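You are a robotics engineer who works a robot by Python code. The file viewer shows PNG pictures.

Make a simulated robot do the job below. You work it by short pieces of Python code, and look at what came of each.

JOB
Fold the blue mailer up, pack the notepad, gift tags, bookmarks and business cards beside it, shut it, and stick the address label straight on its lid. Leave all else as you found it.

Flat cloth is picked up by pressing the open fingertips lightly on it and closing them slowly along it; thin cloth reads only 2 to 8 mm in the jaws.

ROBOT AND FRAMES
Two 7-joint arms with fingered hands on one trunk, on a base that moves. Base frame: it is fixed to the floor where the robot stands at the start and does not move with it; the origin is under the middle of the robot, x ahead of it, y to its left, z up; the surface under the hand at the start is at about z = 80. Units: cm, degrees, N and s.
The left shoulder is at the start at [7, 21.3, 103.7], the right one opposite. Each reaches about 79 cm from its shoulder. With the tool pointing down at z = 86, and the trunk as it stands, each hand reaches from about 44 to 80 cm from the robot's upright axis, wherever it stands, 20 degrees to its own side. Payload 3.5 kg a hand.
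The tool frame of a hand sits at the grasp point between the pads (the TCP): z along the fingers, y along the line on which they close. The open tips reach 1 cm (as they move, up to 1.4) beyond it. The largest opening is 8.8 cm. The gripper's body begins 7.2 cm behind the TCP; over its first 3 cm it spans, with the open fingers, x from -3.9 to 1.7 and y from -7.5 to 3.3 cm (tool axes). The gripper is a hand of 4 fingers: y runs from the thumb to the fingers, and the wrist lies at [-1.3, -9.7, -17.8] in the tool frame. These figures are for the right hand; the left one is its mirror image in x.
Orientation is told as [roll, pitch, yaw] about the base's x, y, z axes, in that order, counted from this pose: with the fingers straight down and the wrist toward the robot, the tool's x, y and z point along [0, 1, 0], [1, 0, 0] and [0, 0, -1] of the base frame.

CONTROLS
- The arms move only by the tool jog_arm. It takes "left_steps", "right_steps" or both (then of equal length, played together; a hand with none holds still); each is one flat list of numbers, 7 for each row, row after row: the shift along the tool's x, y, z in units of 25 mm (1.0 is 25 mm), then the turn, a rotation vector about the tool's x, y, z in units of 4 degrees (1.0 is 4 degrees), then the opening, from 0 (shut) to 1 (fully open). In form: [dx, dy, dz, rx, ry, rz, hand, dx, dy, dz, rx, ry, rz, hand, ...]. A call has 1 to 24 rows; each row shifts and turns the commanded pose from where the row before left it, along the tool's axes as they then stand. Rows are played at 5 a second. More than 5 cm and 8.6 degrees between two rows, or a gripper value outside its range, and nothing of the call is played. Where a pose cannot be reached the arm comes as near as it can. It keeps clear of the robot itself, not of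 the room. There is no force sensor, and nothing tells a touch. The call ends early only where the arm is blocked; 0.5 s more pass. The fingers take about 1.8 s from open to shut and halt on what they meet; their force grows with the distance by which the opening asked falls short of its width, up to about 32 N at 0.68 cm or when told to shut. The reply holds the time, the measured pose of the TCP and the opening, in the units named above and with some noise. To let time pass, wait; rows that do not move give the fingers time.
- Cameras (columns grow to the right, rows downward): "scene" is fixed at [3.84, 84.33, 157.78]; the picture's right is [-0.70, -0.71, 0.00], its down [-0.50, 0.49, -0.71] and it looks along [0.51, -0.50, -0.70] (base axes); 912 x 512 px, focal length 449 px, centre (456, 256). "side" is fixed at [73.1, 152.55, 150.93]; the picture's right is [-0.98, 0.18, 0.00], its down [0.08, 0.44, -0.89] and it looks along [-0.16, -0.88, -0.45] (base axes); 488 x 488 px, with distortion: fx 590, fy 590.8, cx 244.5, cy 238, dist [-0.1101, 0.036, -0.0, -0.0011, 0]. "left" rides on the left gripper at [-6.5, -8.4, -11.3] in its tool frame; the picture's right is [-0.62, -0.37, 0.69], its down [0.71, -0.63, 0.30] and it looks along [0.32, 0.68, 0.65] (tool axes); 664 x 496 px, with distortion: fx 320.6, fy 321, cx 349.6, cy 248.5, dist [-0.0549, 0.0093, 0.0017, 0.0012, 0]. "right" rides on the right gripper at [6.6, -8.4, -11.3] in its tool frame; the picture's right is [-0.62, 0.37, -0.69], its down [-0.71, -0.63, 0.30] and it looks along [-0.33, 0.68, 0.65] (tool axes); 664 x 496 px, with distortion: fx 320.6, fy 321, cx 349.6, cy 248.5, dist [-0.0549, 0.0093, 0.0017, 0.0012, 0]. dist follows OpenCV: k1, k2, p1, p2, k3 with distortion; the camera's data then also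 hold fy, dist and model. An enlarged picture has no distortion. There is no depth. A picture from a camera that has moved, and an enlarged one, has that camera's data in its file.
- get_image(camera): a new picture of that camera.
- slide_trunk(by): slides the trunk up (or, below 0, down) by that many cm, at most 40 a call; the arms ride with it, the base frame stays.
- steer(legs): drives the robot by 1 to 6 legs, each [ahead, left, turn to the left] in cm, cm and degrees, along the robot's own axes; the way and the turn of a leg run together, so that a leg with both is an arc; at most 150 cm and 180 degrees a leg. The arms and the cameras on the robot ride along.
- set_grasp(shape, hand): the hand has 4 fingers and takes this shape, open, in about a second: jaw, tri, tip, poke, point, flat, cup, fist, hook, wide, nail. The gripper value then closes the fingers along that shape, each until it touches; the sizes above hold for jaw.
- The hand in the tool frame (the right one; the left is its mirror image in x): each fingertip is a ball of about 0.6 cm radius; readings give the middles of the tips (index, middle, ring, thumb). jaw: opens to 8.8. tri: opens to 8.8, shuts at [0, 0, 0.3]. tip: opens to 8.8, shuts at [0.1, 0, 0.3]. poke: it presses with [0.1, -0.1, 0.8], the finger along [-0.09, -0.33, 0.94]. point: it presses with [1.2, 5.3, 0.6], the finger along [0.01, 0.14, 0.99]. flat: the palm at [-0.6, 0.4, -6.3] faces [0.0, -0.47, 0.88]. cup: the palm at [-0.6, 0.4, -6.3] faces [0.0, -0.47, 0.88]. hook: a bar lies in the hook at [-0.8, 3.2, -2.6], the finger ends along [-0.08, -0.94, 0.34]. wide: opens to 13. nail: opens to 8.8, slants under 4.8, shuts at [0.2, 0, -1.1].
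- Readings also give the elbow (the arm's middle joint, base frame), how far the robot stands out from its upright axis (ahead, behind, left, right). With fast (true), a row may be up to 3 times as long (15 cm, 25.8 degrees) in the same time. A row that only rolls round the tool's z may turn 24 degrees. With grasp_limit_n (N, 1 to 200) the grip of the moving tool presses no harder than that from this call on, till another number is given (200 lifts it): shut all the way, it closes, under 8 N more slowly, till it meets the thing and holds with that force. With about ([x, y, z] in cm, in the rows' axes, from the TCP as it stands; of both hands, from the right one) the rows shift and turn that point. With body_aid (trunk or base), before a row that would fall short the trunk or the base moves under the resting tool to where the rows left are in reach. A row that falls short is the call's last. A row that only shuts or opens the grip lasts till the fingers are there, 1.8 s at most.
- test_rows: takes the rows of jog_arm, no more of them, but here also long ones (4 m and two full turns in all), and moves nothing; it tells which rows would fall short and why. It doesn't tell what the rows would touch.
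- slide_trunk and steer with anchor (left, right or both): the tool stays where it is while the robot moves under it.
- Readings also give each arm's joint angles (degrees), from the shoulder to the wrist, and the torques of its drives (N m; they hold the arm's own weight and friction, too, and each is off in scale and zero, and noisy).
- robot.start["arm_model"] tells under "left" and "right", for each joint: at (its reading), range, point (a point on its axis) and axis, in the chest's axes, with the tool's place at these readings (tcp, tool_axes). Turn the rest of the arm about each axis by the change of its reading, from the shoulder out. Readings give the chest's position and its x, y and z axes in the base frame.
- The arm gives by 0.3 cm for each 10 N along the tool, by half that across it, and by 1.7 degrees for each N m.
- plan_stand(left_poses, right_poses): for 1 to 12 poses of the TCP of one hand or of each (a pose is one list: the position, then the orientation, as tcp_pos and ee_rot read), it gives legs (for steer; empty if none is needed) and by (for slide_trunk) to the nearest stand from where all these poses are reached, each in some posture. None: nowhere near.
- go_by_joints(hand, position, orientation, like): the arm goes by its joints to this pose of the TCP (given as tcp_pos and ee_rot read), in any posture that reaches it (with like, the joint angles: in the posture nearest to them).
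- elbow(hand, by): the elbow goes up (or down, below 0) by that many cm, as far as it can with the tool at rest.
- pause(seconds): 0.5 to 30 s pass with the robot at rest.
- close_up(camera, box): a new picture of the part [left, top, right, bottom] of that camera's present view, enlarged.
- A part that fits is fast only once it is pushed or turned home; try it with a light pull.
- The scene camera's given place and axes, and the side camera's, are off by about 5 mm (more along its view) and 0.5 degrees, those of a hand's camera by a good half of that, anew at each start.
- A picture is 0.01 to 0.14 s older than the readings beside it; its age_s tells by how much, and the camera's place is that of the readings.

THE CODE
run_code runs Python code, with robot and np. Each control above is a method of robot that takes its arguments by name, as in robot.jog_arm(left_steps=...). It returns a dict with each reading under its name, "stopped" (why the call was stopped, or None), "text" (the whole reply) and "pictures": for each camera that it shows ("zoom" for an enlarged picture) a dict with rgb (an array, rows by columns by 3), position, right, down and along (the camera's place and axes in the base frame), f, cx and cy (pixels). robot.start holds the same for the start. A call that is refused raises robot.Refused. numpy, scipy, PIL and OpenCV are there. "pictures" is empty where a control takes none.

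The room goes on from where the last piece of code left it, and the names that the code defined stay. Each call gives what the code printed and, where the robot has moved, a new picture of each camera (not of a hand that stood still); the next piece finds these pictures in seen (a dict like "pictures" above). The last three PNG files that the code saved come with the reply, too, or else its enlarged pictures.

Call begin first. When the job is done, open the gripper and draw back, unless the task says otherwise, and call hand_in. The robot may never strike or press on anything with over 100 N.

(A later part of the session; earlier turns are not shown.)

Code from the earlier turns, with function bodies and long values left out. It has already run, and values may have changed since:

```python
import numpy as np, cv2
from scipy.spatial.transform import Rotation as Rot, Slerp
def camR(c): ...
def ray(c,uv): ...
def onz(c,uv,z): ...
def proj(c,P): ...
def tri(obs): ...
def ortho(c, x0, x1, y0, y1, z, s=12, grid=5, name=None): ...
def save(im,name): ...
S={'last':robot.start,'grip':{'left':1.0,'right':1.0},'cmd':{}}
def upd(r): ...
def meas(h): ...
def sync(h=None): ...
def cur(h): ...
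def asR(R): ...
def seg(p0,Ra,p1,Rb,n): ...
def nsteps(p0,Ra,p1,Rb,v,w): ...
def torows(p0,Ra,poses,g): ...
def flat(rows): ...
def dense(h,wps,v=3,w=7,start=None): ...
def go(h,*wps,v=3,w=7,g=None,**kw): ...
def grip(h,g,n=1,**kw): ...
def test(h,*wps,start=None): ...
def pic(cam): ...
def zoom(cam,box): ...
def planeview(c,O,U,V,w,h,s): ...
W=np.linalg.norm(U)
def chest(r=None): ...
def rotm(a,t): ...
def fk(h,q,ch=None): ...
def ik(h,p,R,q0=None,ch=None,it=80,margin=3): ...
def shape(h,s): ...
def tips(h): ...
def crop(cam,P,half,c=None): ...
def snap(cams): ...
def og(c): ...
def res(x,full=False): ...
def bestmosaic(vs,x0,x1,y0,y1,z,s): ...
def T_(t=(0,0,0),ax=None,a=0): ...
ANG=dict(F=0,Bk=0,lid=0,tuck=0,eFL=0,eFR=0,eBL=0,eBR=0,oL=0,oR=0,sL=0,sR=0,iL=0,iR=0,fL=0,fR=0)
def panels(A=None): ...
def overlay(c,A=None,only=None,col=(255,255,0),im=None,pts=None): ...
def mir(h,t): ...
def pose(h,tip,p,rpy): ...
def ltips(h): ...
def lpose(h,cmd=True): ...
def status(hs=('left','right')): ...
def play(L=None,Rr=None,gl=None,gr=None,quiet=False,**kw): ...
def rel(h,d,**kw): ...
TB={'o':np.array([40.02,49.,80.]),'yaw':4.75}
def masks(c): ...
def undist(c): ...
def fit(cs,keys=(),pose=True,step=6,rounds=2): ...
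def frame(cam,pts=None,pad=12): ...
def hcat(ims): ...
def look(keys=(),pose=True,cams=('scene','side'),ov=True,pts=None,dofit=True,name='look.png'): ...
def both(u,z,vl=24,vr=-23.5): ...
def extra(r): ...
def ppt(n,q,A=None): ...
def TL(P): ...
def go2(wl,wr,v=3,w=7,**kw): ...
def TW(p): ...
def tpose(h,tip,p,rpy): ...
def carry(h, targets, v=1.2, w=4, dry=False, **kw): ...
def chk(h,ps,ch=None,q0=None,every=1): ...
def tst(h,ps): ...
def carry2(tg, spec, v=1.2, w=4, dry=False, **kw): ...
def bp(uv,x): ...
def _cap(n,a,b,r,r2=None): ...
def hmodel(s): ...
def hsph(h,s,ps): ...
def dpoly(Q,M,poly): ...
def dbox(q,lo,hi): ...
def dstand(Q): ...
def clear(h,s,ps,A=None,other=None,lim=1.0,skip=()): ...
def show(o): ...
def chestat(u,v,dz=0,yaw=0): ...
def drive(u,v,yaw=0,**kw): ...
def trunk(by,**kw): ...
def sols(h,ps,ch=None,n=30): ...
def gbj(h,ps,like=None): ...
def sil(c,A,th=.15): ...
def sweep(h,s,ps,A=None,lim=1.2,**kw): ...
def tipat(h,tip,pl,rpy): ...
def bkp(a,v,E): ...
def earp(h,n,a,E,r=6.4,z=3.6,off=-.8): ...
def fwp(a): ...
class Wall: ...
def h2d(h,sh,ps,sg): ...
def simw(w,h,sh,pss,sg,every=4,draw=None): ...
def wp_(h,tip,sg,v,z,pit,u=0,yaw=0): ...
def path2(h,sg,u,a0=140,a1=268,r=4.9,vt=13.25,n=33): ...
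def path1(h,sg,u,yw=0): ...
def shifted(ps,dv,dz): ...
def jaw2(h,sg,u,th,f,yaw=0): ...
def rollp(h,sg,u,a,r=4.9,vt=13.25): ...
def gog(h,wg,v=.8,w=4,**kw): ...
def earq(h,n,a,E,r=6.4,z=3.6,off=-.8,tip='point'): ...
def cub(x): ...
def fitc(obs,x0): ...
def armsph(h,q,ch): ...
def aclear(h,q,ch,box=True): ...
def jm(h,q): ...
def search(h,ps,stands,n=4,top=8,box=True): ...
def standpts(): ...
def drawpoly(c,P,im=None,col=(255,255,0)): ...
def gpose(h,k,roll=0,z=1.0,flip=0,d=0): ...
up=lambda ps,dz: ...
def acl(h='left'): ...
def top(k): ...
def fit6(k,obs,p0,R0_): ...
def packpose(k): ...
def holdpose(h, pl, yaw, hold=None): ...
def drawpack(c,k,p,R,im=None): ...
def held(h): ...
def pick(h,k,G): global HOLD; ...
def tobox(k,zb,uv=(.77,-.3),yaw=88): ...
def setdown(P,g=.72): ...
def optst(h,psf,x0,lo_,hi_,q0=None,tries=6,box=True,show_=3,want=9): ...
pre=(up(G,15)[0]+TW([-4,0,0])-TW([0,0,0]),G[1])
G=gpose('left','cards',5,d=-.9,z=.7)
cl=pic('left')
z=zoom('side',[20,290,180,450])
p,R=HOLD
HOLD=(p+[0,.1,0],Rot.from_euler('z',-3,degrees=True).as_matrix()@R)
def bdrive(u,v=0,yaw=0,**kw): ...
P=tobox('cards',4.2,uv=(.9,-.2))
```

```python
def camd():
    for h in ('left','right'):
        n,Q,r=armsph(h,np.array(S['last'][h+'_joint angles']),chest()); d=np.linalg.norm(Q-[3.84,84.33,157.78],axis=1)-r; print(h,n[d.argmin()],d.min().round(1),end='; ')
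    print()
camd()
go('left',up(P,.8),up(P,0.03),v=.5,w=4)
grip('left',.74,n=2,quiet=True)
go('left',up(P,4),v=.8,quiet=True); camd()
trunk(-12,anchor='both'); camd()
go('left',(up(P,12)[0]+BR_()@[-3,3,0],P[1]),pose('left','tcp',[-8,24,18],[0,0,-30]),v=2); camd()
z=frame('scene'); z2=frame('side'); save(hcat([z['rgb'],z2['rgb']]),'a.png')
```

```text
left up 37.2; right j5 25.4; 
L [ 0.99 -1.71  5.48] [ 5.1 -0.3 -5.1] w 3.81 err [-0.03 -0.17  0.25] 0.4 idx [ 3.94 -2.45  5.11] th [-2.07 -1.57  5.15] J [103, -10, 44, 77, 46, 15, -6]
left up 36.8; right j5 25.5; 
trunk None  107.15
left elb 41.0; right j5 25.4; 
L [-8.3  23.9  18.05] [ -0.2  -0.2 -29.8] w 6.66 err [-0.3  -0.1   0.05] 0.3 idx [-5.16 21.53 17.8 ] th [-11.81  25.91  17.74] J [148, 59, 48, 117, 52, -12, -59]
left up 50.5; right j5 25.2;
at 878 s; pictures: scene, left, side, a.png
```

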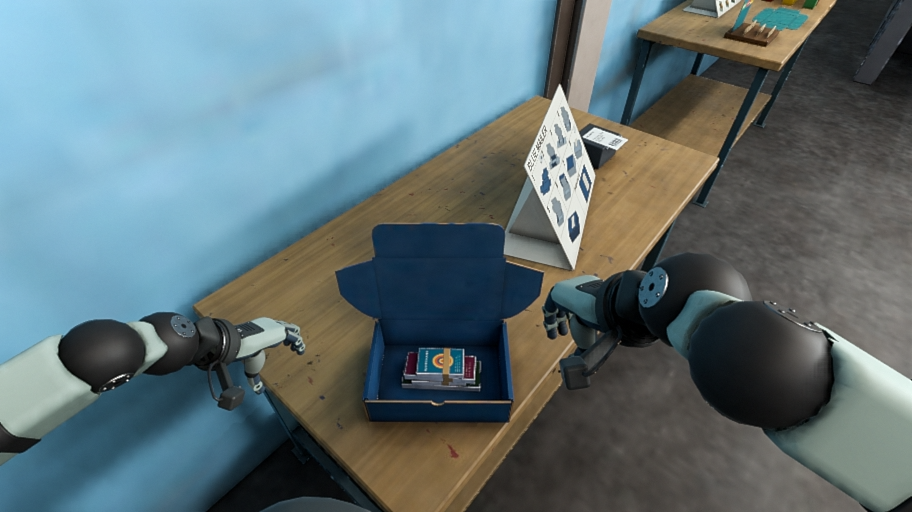

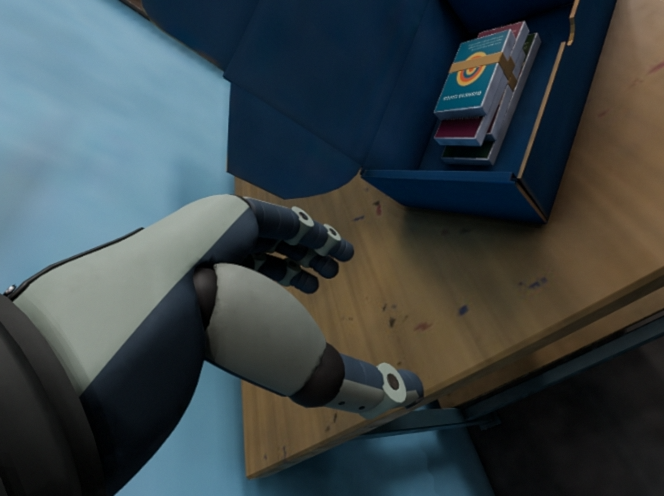

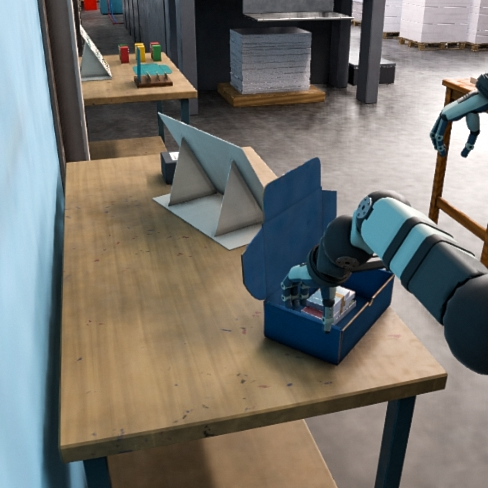

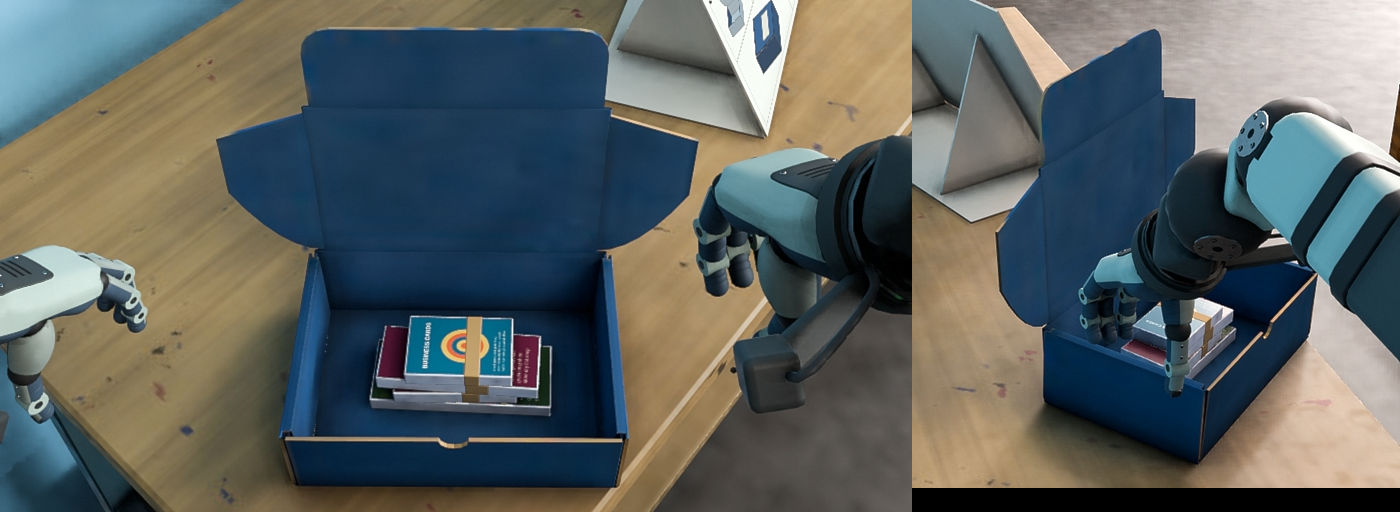

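```python
go('right',pose('right','tcp',[-12,-22,26],[0,0,40]),pose('right','tcp',[-8,-27,20],[0,0,30]),v=2.5,w=5,g=.6,quiet=True)
go('left',pose('left','tcp',[-8,27,20],[0,0,-30]),g=.6,quiet=True)
print(ANG)
cs=look(['lid'],cams=('scene',))
src='''
def flapfr(s,a,lid=None):
    M=panels({} if lid is None else {'lid':lid})['lid'][0]; e=M[:3,0]; side=M[:3,1]*s; inn=M[:3,2]; t=np.radians(a)
    f=side*np.cos(t)+inn*np.sin(t); n=side*np.sin(t)-inn*np.cos(t); return M[:3,3]+side*11.36,e,f,n
def frm(y,z):
    z=z/np.linalg.norm(z); y=y-z*(y@z); y/=np.linalg.norm(y); return BR_()@np.array([np.cross(y,z),y,z]).T
def fpinch(h,a,ah,beta,x=10.3,r=4.8,back=0,bias=0,lid=None):
    s=1 if h=='left' else -1; o,e,f,n=flapfr(s,a,lid); _,_,fh,nh=flapfr(s,ah,lid); b=np.radians(beta)
    R=frm(nh,-fh*np.cos(b)-e*np.sin(b)); p=W(o+e*x+f*r-np.array([0,s*bias,0])); return p-R@np.array([0,-.05,.3+back]),R
'''
open('h14.py','w').write(src); exec(src)
AH=lambda a: np.interp(a,[0,15,40,100],[5,24,42,68])
for beta in (0,20,40):
  for dz in (-10,0):
    ch=chest(); ch=(ch[0]+[0,0,dz],ch[1]); print('beta',beta,'dz',dz)
    for h in ('left',):
        ps=[fpinch(h,0,5,beta,back=5)]+[fpinch(h,a,AH(a),beta) for a in range(0,101,10)]
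        chk(h,ps,ch)
  pl=fpinch('left',100,68,beta); pr=fpinch('right',100,68,beta)
  print(show(clear('left',0.,pl,{'fL':100,'fR':100},other=('right',0.,pr),lim=4)))
```

```text
{'F': 89, 'Bk': 88.1, 'lid': -2.7, 'tuck': 0, 'eFL': 90, 'eFR': 90, 'eBL': 90, 'eBR': 90, 'oL': 90, 'oR': 90, 'sL': 90, 'sR': 90, 'iL': 90, 'iR': 90, 'fL': 0, 'fR': 0}
B [38.   54.55 80.  ] -45.3 table frame [-1.55  5.7 ] {'lid': -2.7}
beta 0 dz -10
left worst 0.04 min [ 63.  18.  81.  77.  -1. -29.   6.] max [103.  61. 144. 120.  81. 102.  48.]
beta 0 dz 0
left worst 0.02 min [ 83.  19.  39.  74. -73. -30. -34.] max [105.  59.  78. 118. -13. 100.   4.]
idxT/fL:-0.2 midT/fL:-0.2 thT/fL:-0.2 th3/fL:-0.1 ringT/fL:-0.0 th2/fL:-0.0 idx3/fL:0.4 mid3/fL:0.5 idx2/fL:1.1
beta 20 dz -10
left worst 0.01 min [111.  12.  62.  72.  19. -33.  -6.] max [136.  55.  76. 112.  81.  39.  92.]
beta 20 dz 0
left worst 0.04 min [100.   7.  53.  76.   7. -29.  -8.] max [125.  57.  78. 116.  81.  56. 106.]
idxT/fL:-0.3 thT/fL:-0.2 th3/fL:-0.1 midT/fL:-0.0 th2/fL:0.0 idx3/fL:0.3 ringT/fL:0.4 mid3/fL:0.6 idx2/fL:0.9
beta 40 dz -10
left worst 0.04 min [122.   9.  63.  62.  36. -37. -17.] max [138.  43.  70.  99.  81.  15.  68.]
beta 40 dz 0
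left worst 0.02 min [113.  10.  61.  73.  25. -27. -17.] max [126.  47.  68. 106.  81.  29.  79.]
idxT/fL:-0.4 thT/fL:-0.2 th3/fL:-0.0 midT/fL:0.1 idx3/fL:0.2 th2/fL:0.2 idx2/fL:0.7 mid3/fL:0.7 ringT/fL:0.7
at 882 s; pictures: scene, right, left, side, look.png
```

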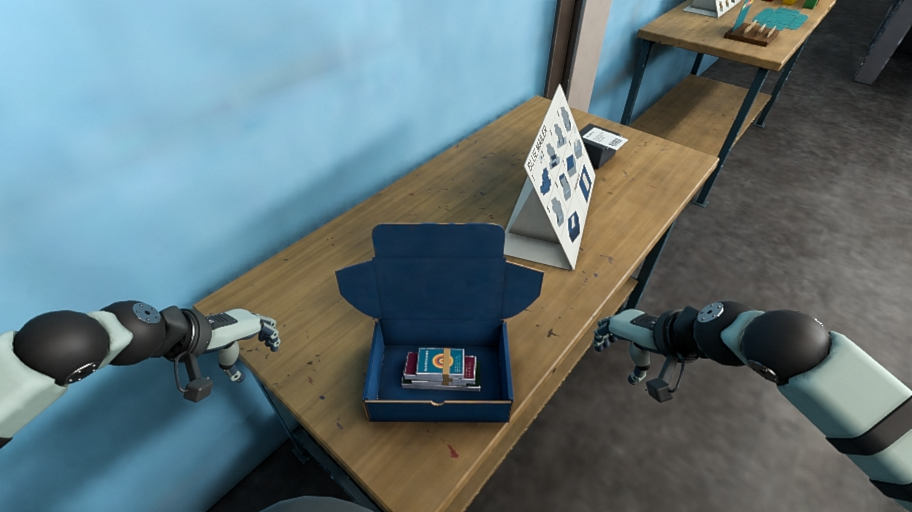

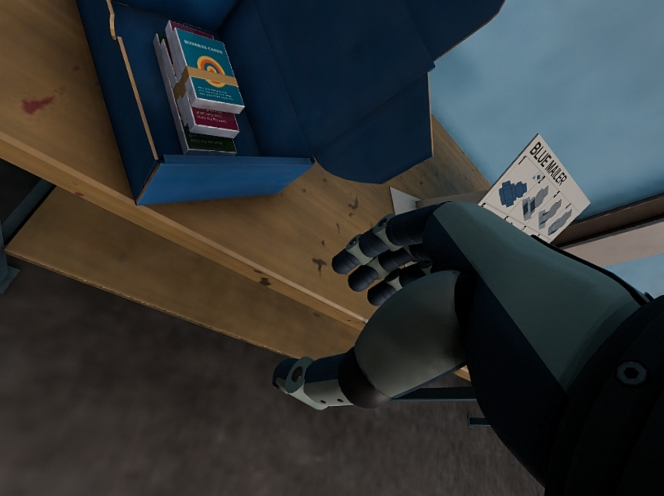

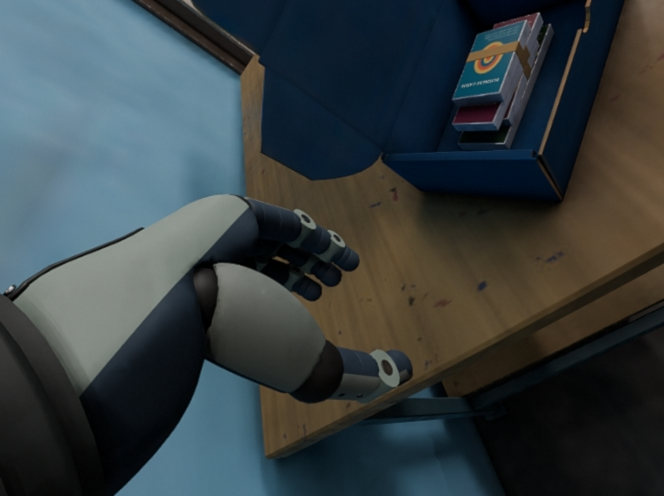

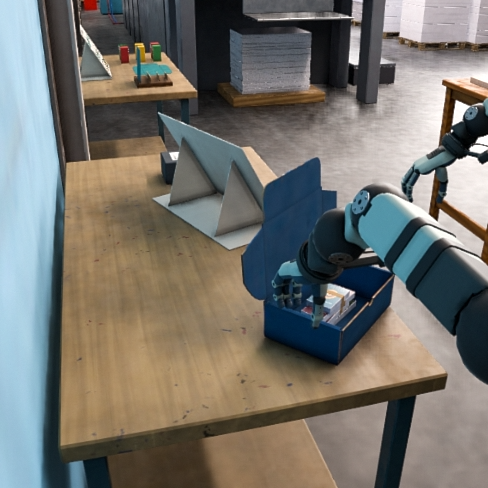

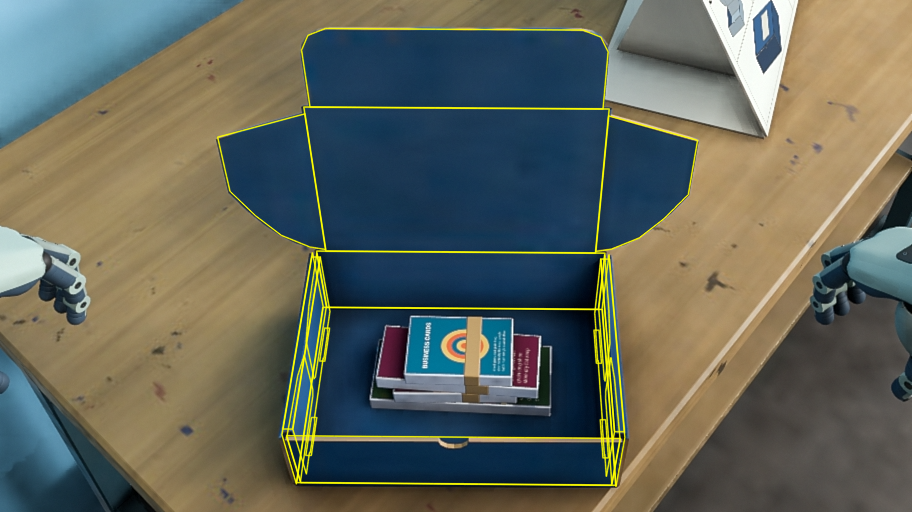

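```python
beta=20
AH=lambda a: np.interp(a,[0,15,40,95],[4,24,41,72])
BI=lambda a: np.interp(a,[0,12,95],[0,.2,.25])
def tst2(L,Rr):
    idx=np.linspace(0,len(L)-1,min(24,len(L))).round().astype(int)
    r=robot.test_rows(left_steps=flat(torows(*cur('left'),[L[i] for i in idx],S['grip']['left'])),right_steps=flat(torows(*cur('right'),[Rr[i] for i in idx],S['grip']['right']))); print(r['text'][:700].split('time_s')[0])
path={h:[fpinch(h,0,4,beta,back=9),fpinch(h,0,4,beta,back=4),fpinch(h,0,4,beta)]+[fpinch(h,a,AH(a),beta,bias=BI(a)) for a in range(5,96,5)] for h in ('left','right')}
tst2(path['left'],path['right'])
for h in path: sweep(h,.55,dense(h,path[h][:3]),lim=3)
print(show(clear('left',0.,path['left'][-1],{'fL':95,'fR':95},other=('right',0.,path['right'][-1]),lim=4,skip=[(a,'fL') for a in ('idxT','midT','ringT','idx3','mid3','ring3','idx2','mid2','ring2')])))
```

```text
every row is in reach
left fingertips at the last pose, as now bent (base frame): [[51.4, 60.3, 99.1], [51.3, 60.9, 97.8], [50.9, 61.6, 96.6], [45.9, 57.7, 98.8]]
right fingertips at the last pose, as now bent (base frame): [[32.1, 40.9, 99.2], [31.6, 41.2, 97.9], [30.8, 41.6, 96.8], [34.9, 46.8, 98.9]]
left clear: idxT/fL:2.1 midT/fL:2.2 ringT/fL:2.2 thT/fL:2.3 th3/fL:2.4 th2/fL:2.5 ring2/fL:2.5 ring3/fL:2.5 idx2/fL:2.6
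right clear: idxT/fR:2.1 midT/fR:2.2 ringT/fR:2.2 thT/fR:2.3 th3/fR:2.4 th2/fR:2.5 ring2/fR:2.5 ring3/fR:2.5 idx2/fR:2.6
thT/fL:0.1 th3/fL:0.3 th2/fL:0.6 wrist/other:1.1 th1/fL:2.0 idx1/fL:2.4 mid1/fL:3.0 ring1/fL:3.0 idxT/lid:3.7
at 882 s; pictures: scene, side
```

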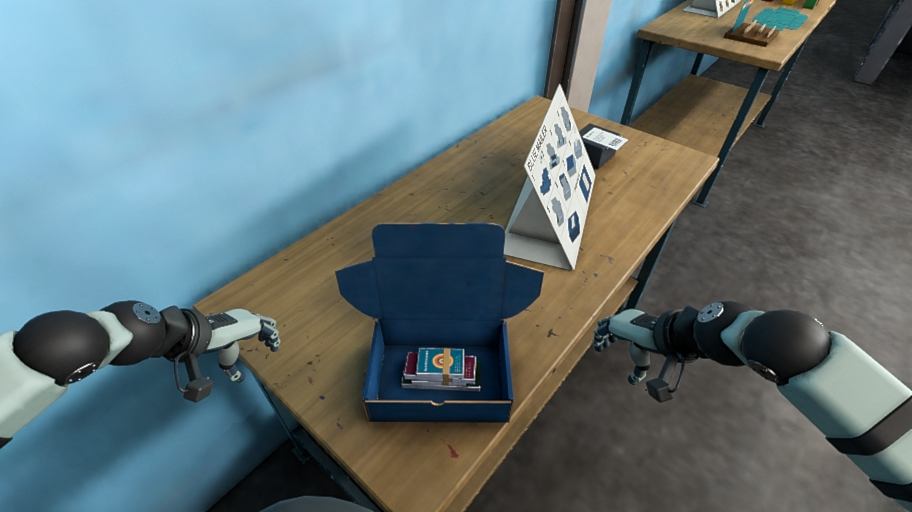

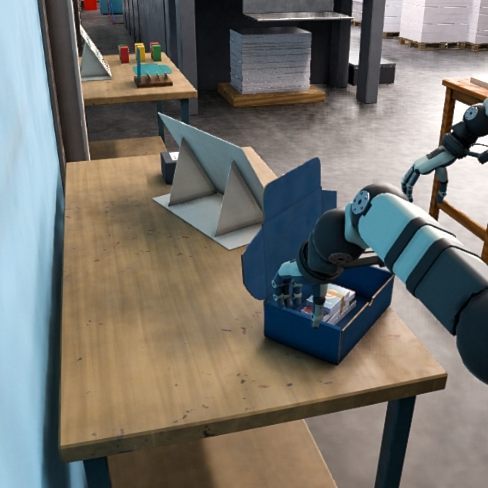

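```python
AH=lambda a: np.interp(a,[0,15,40,95],[4,24,40,68])
go2(path['left'][:1],path['right'][:1],v=2.5,w=6,quiet=True)
go2(path['left'][1:3],path['right'][1:3],v=1.2,gl=.35,gr=.35)
z=frame('scene',pad=30); save(overlay(z,only=['lid','fL','fR']),'a.png')
```

```text
L [ 8.99 16.25 18.3 ] [-70.    5.    3.8] w 3.17 err [-0.29 -0.2  -0.05] 0.6 idx [11.08 15.96 18.46] th [ 6.85 15.9  18.32] J [100, 52, 72, 80, 8, -23, -8]
R [  9.15 -16.56  18.52] [69.6  4.8 -3.9] w 3.09 err [-0.12 -0.11  0.17] 0.3 idx [ 11.38 -16.25  18.73] th [  7.05 -16.25  18.61] J [98, 54, 76, 81, 12, -22, -10]
at 887 s; pictures: scene, right, left, side, a.png
```

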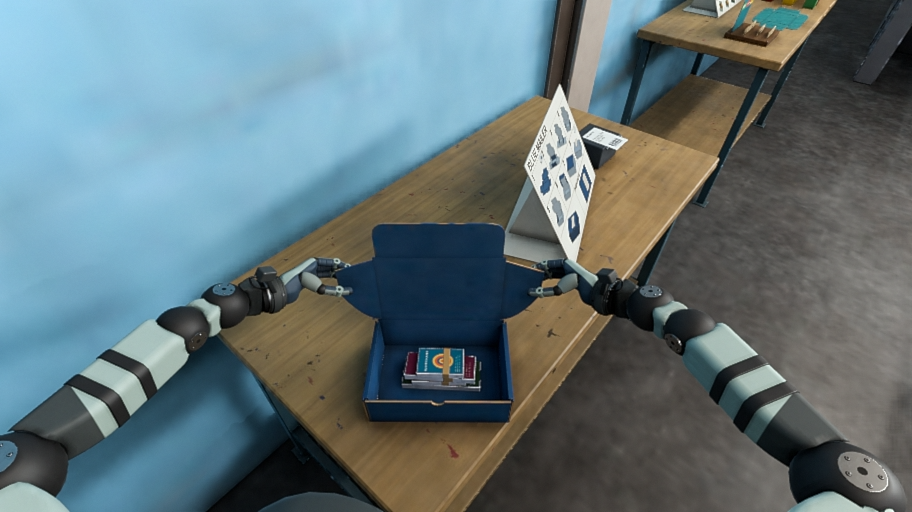

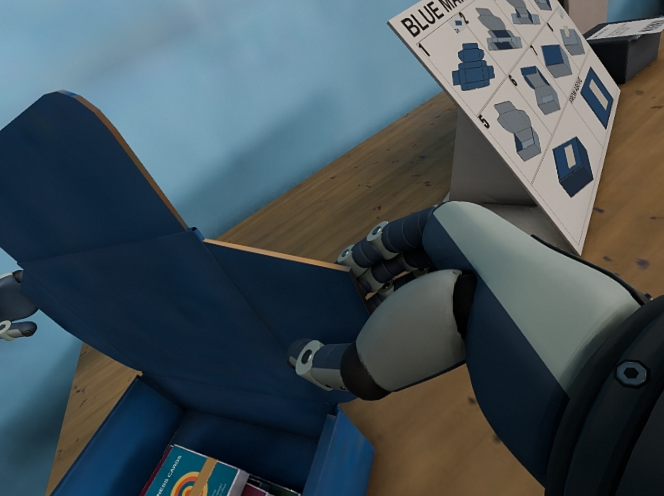

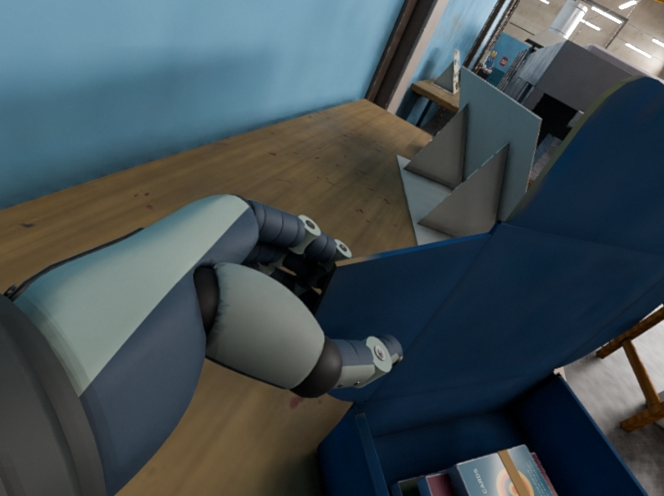

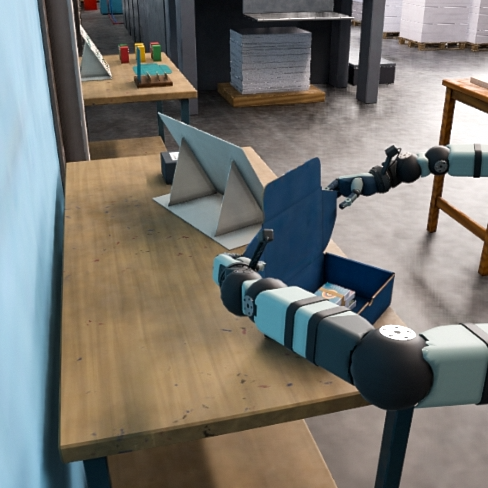

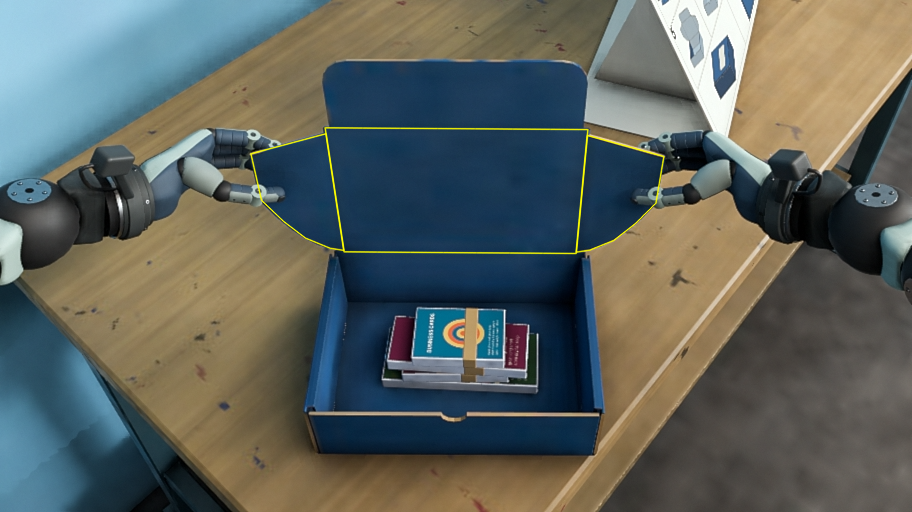

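```python
play(L=[cur('left')],Rr=[cur('right')],gl=0,gr=0,grasp_limit_n=20); play(L=[cur('left')]*3,Rr=[cur('right')]*3,gl=0,gr=0)
def fpath(h,a0,a1,st=3.5): return [fpinch(h,a,AH(a),beta,bias=BI(a)) for a in np.linspace(a0,a1,int(abs(a1-a0)/st)+2)[1:]]
play(L=fpath('left',0,40,2.5),Rr=fpath('right',0,40,2.5))
ANG.update(fL=40,fR=40)
z=frame('scene',pad=30); save(overlay(z,only=['lid','fL','fR','base']),'a.png')
```

```text
L [ 9.   16.28 18.25] [-70.    4.9   3.8] w 0.0 err [-0.27 -0.17 -0.1 ] 0.5 idx [ 9.31 15.73 19.  ] th [ 8.34 16.03 18.28] J [100, 52, 72, 80, 8, -23, -8]
R [  9.22 -16.52  18.43] [69.6  4.7 -3.9] w 0.02 err [-0.06 -0.07  0.08] 0.2 idx [  9.54 -16.01  18.95] th [  8.42 -16.26  18.39] J [98, 54, 76, 81, 12, -22, -10]
L [ 9.   16.29 18.27] [-70.    4.9   3.8] w 0.0 err [-0.27 -0.16 -0.08] 0.5 idx [ 9.31 15.74 19.02] th [ 8.27 16.04 18.25] J [100, 52, 72, 80, 8, -23, -8]
R [  9.22 -16.52  18.44] [69.6  4.7 -3.9] w 0.02 err [-0.06 -0.07  0.09] 0.2 idx [  9.54 -16.01  18.96] th [  8.42 -16.26  18.4 ] J [98, 54, 76, 81, 12, -22, -10]
L [ 5.7  15.11 18.71] [-67.2   3.5  40.1] w 0.0 err [-0.33  0.04  0.1 ] 0.2 idx [ 6.01 15.08 18.84] th [ 5.28 14.46 18.6 ] J [106, 55, 74, 114, 27, 39, 17]
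R [  5.91 -15.32  18.81] [ 67.1   3.  -40.3] w 0.02 err [-0.11 -0.25  0.2 ] 0.6 idx [  6.52 -15.1   19.2 ] th [  5.57 -14.72  18.85] J [105, 57, 76, 115, 28, 40, 16]
at 894 s; pictures: scene, right, left, side, a.png
```

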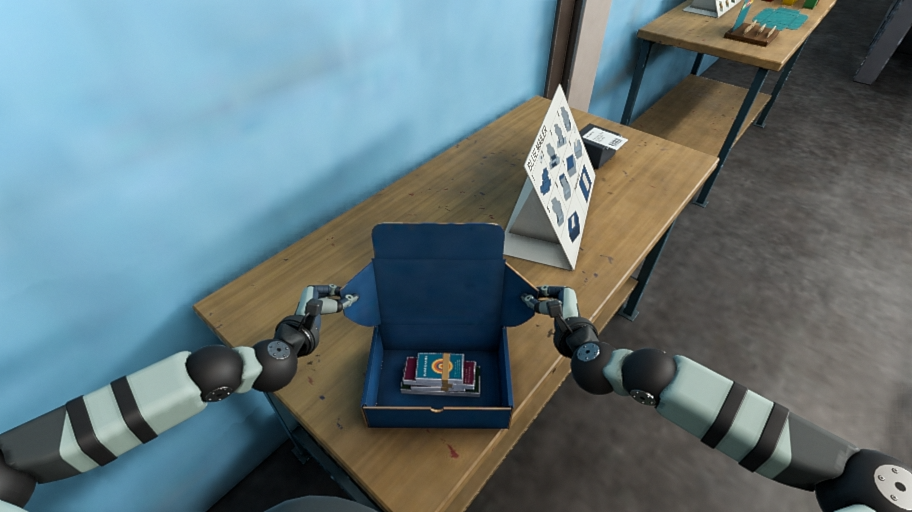

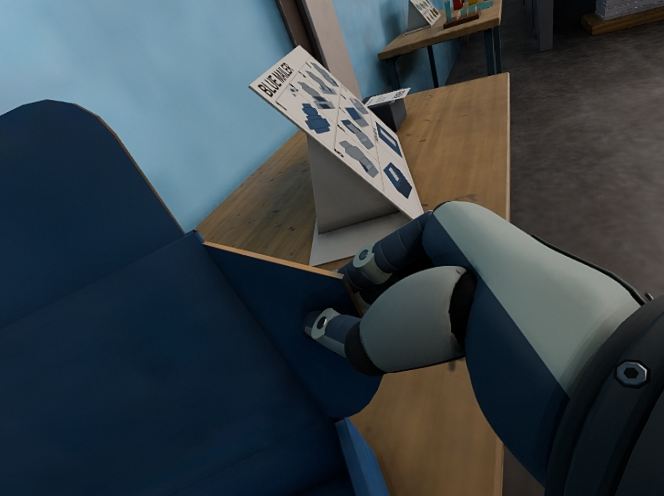

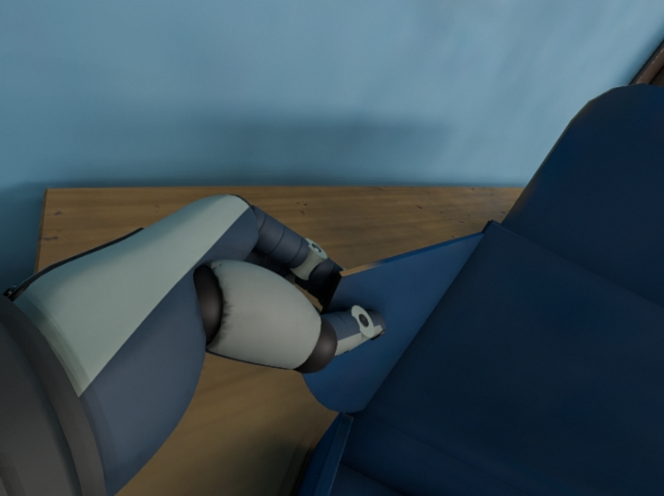

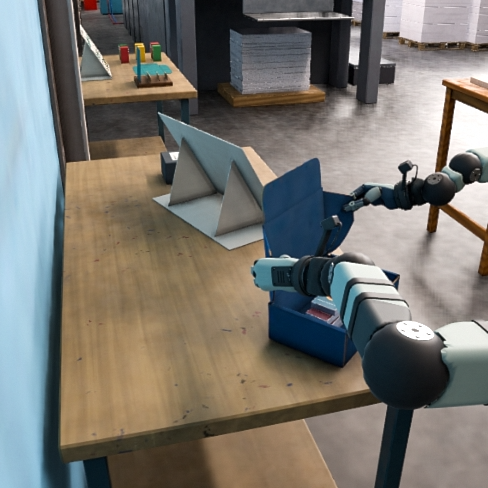

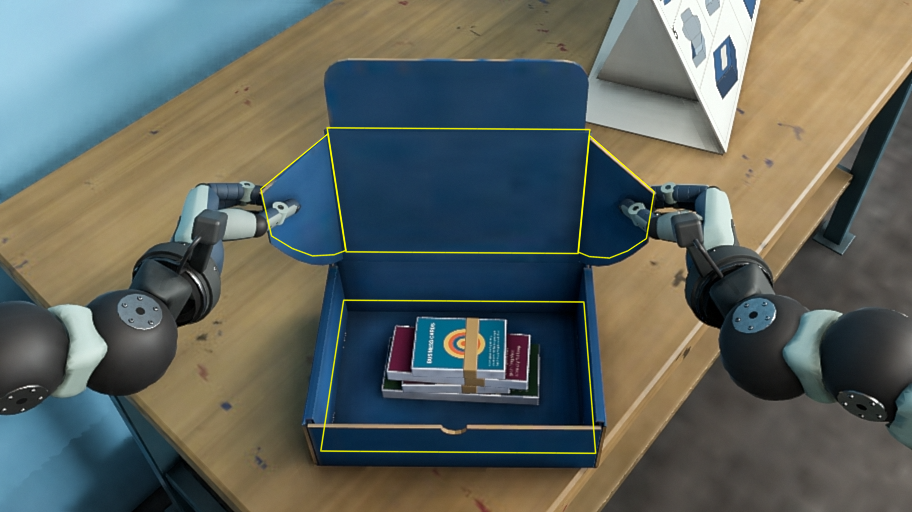

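```python
play(L=fpath('left',40,70,3),Rr=fpath('right',40,70,3))
z1=frame('scene',pad=30)
play(L=fpath('left',70,95,2.5),Rr=fpath('right',70,95,2.5))
ANG.update(fL=95,fR=95)
z=frame('scene',pad=30); save(np.vstack([z1['rgb'],overlay(z,only=['lid','fL','fR','base'])]),'a.png')
```

```text
L [ 4.27 13.15 18.82] [-66.2   2.4  55.7] w 0.0 err [-0.28  0.19  0.09] 0.4 idx [ 4.72 13.21 19.16] th [ 3.95 12.37 18.86] J [107, 37, 80, 116, 72, 57, 64]
R [  4.4  -13.26  19.01] [ 66.1   2.4 -55.7] w 0.02 err [-0.14 -0.3   0.28] 0.4 idx [  4.93 -13.25  19.23] th [  4.1  -12.42  19.04] J [106, 39, 83, 116, 74, 57, 63]
L [ 4.03 11.36 18.89] [-65.2   1.2  69. ] w 0.18 err [-0.2   0.51  0.13] 1.2 idx [ 4.47 11.54 19.14] th [ 3.96 10.59 18.92] J [125, 8, 56, 109, 85, 39, 107]
R [  4.2  -11.32  18.99] [ 65.9   1.2 -69.5] w 0.03 err [-0.03 -0.48  0.23] 1.5 idx [  4.92 -11.57  19.26] th [  4.16 -10.59  19.05] J [125, 8, 54, 110, 85, 39, 109]
at 900 s; pictures: scene, right, left, side, a.png
```

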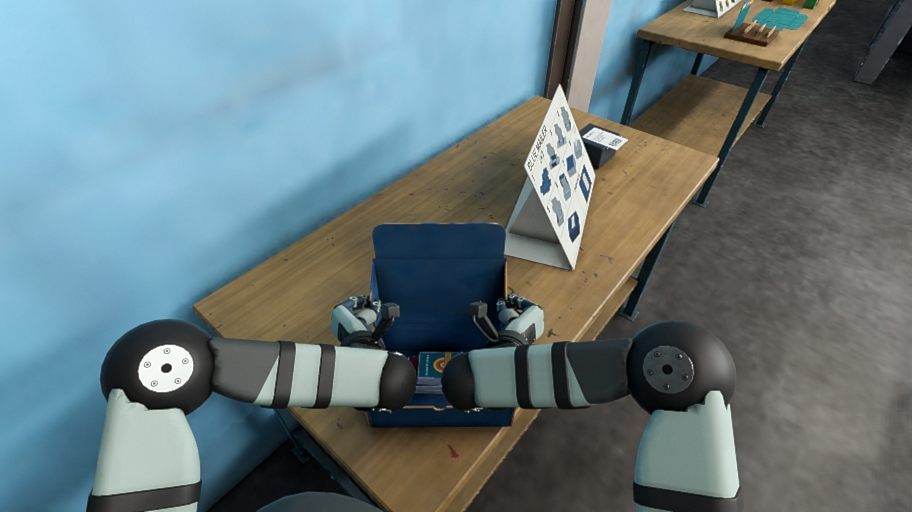

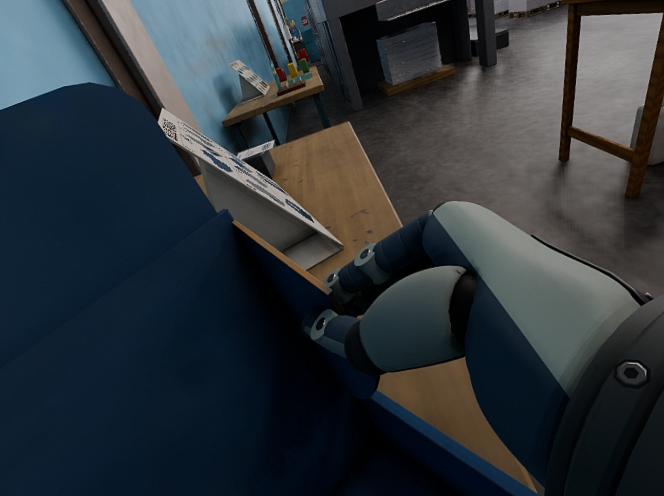

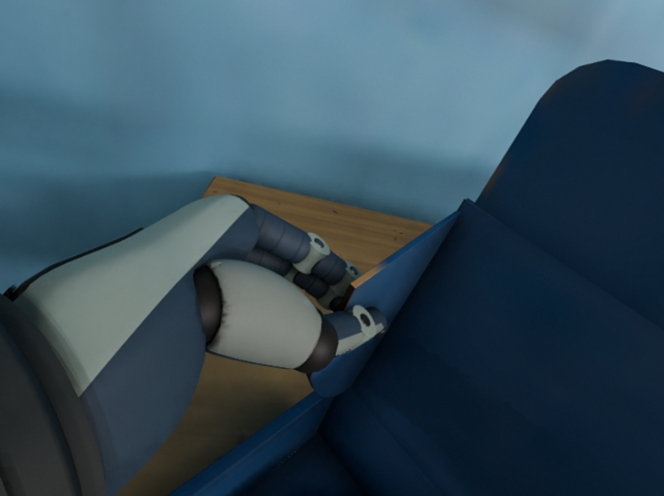

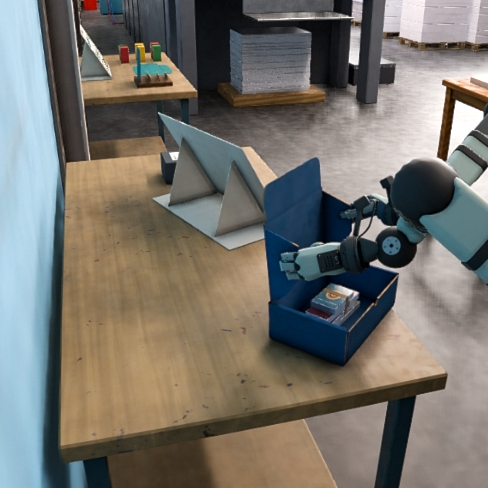

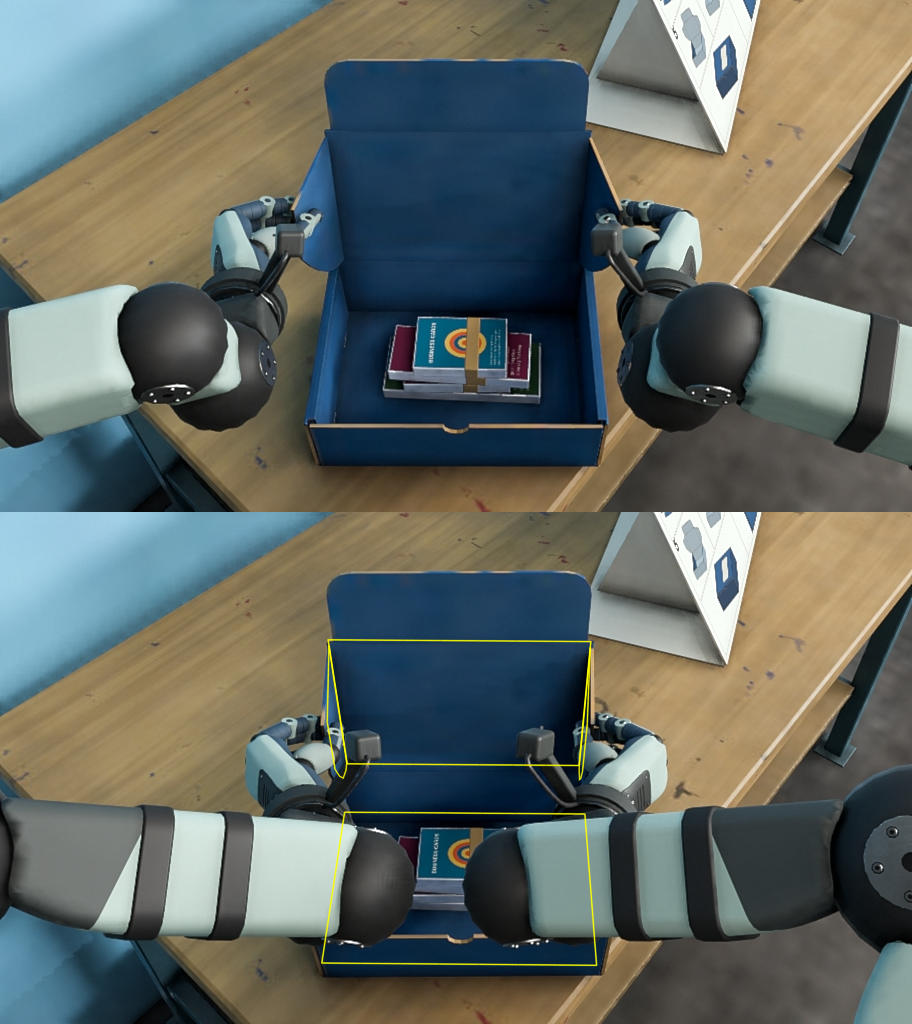

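```python
play(L=fpath('left',95,58,4),Rr=fpath('right',95,58,4),quiet=True)
play(L=[cur('left')],Rr=[cur('right')],gl=.4,gr=.4,grasp_limit_n=200,quiet=True)
go2([fpinch('left',58,50,beta,back=6),fpinch('left',45,15,beta,back=10)],[fpinch('right',58,50,beta,back=6),fpinch('right',45,15,beta,back=10)],v=1.5,w=5)
ANG.update(fL=55,fR=55,lid=-7); B['o']=W([-1.2,0,0])
cs=look(['lid','fL','fR','tuck'])
```

```text
L [ 3.45 23.99 22.38] [-68.8   4.8  15.1] w 3.56 err [-0.24 -0.13  0.15] 0.4 idx [ 5.97 24.27 22.49] th [ 1.11 23.16 22.52] J [138, 62, 30, 100, -2, -13, 5]
R [  3.6  -24.07  22.44] [ 68.6   4.2 -15. ] w 3.58 err [-0.09  0.04  0.21] 0.3 idx [  6.01 -24.19  22.65] th [  1.26 -23.24  22.59] J [140, 63, 27, 100, -2, -13, 4]
B [37.16 55.15 80.  ] -44.3 table frame [-2.34  6.37] {'lid': -6.8, 'fL': 58.7, 'fR': 62.1, 'tuck': 6.2}
at 907 s; pictures: scene, right, left, side, look.png
```

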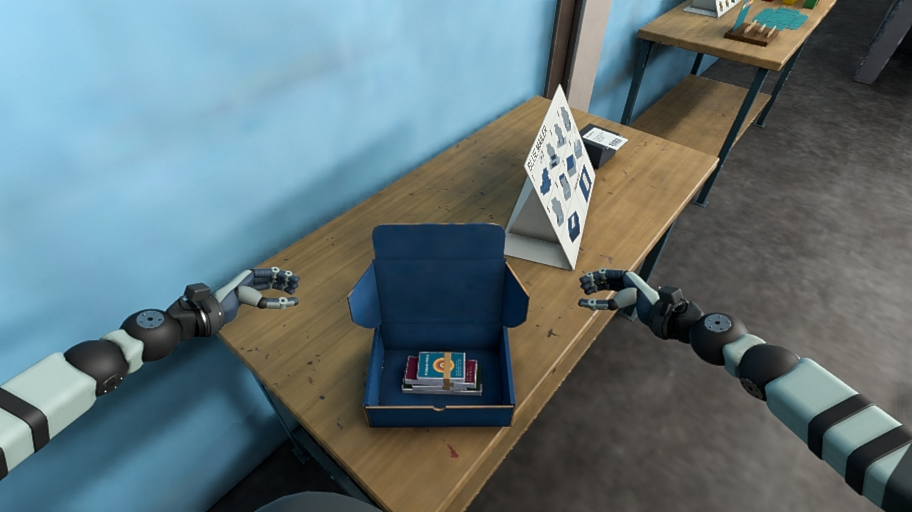

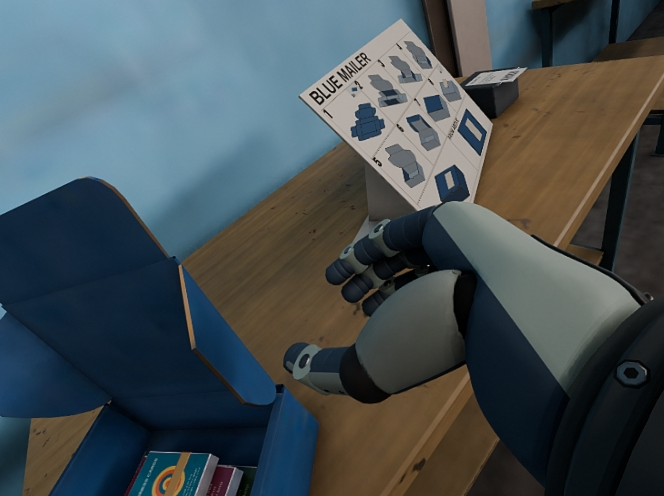

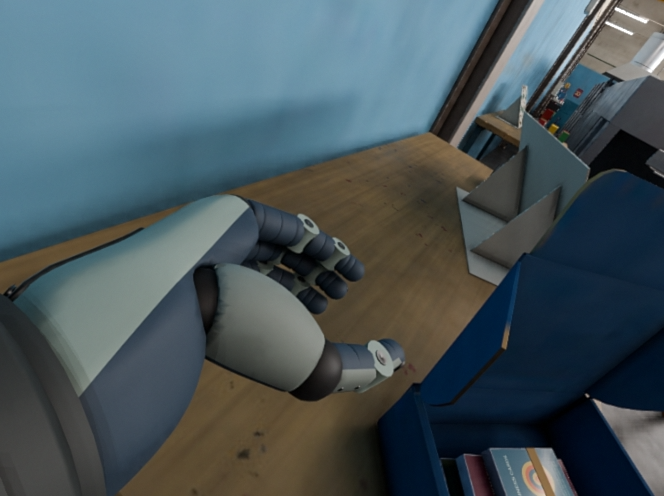

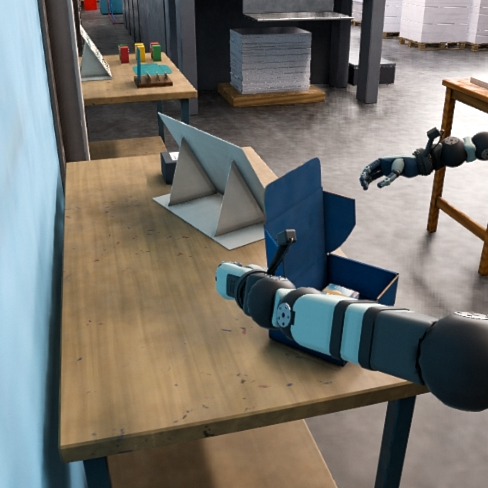

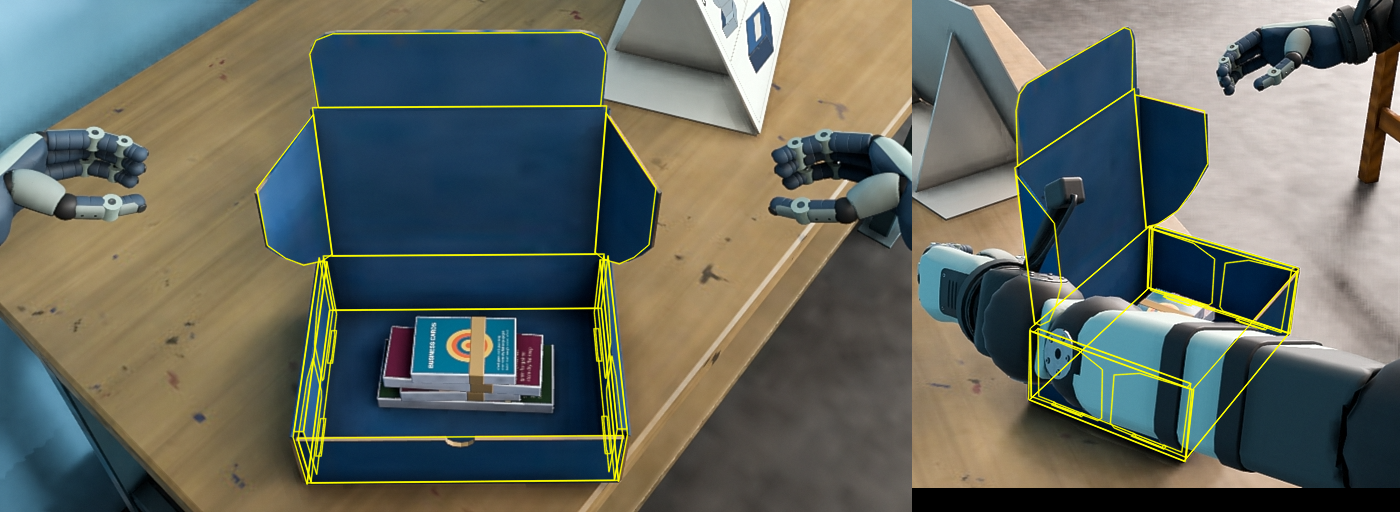

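```python
src='''
def tuckfr(a,lid=None):
    M=panels({} if lid is None else {'lid':lid})['lid'][0]; e=M[:3,0]; inn=M[:3,2]; t=np.radians(a)
    return M[:3,3]+e*15.87,e*np.cos(t)+inn*np.sin(t),e*np.sin(t)-inn*np.cos(t)
def tpinch(h,a,ah,beta=25,v=-5,r=5.0,back=0,bias=0,lid=None):
    s=1 if h=='left' else -1; o,f,n=tuckfr(a,lid); _,fh,nh=tuckfr(ah,lid); b=np.radians(beta); e=tuckfr(0,lid)[1]
    R=frm(nh,-fh*np.cos(b)-np.array([0,s,0])*np.sin(b)); p=W(o+f*r+[0,v,0]-e*bias); return p-R@np.array([0,-.05,.3+back]),R
'''
open('h15.py','w').write(src); exec(src)
ANG['tuck']=3; cs=look(['lid','tuck'],pose=False)
TH=lambda a: np.interp(a,[0,15,40,103],[14,28,44,78])
TBI=lambda a: np.interp(a,[3,10,103],[0,.3,.4])
t0=ANG['tuck']
app=[pose('right','tcp',[2,-22,34],[35,0,0]),tpinch('right',t0,14,back=7),tpinch('right',t0,14)]
tp=[tpinch('right',a,TH(a),bias=TBI(a)) for a in np.linspace(t0,103,21)[1:]]
tst('right',app+tp); sweep('right',.4,dense('right',app),lim=3); chk('right',app+tp)
sweep('right',0.,tp,A=[{'tuck':a} for a in np.linspace(t0,103,21)[1:]],lim=3,skip=[(a,'tuck') for a in ('idxT','midT','ringT','idx3','mid3','ring3','idx2','mid2','ring2')])
```

```text
B [37.16 55.15 80.  ] -44.3 table frame [-2.34  6.37] {'lid': -6.6, 'tuck': 5.4}
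right every row is in reach
right clear: idxT/tuck:1.3 midT/tuck:1.4 ringT/tuck:1.4 thT/tuck:1.6 ring2/tuck:1.8 ring3/tuck:1.8 idx2/tuck:1.9 idx3/tuck:1.9 th3/tuck:1.9
right worst 0.05 min [113.   9.   8.  64. -81. -41. -97.] max [158.  38.  35. 115.  18.  64.   1.]
right clear: thT/tuck:-0.1 th3/tuck:0.5 th2/tuck:0.7 ring1/tuck:1.2 idx1/tuck:1.3 mid1/tuck:1.7 th1/tuck:1.9 palm/tuck:2.8
at 907 s; pictures: scene, side, look.png
```

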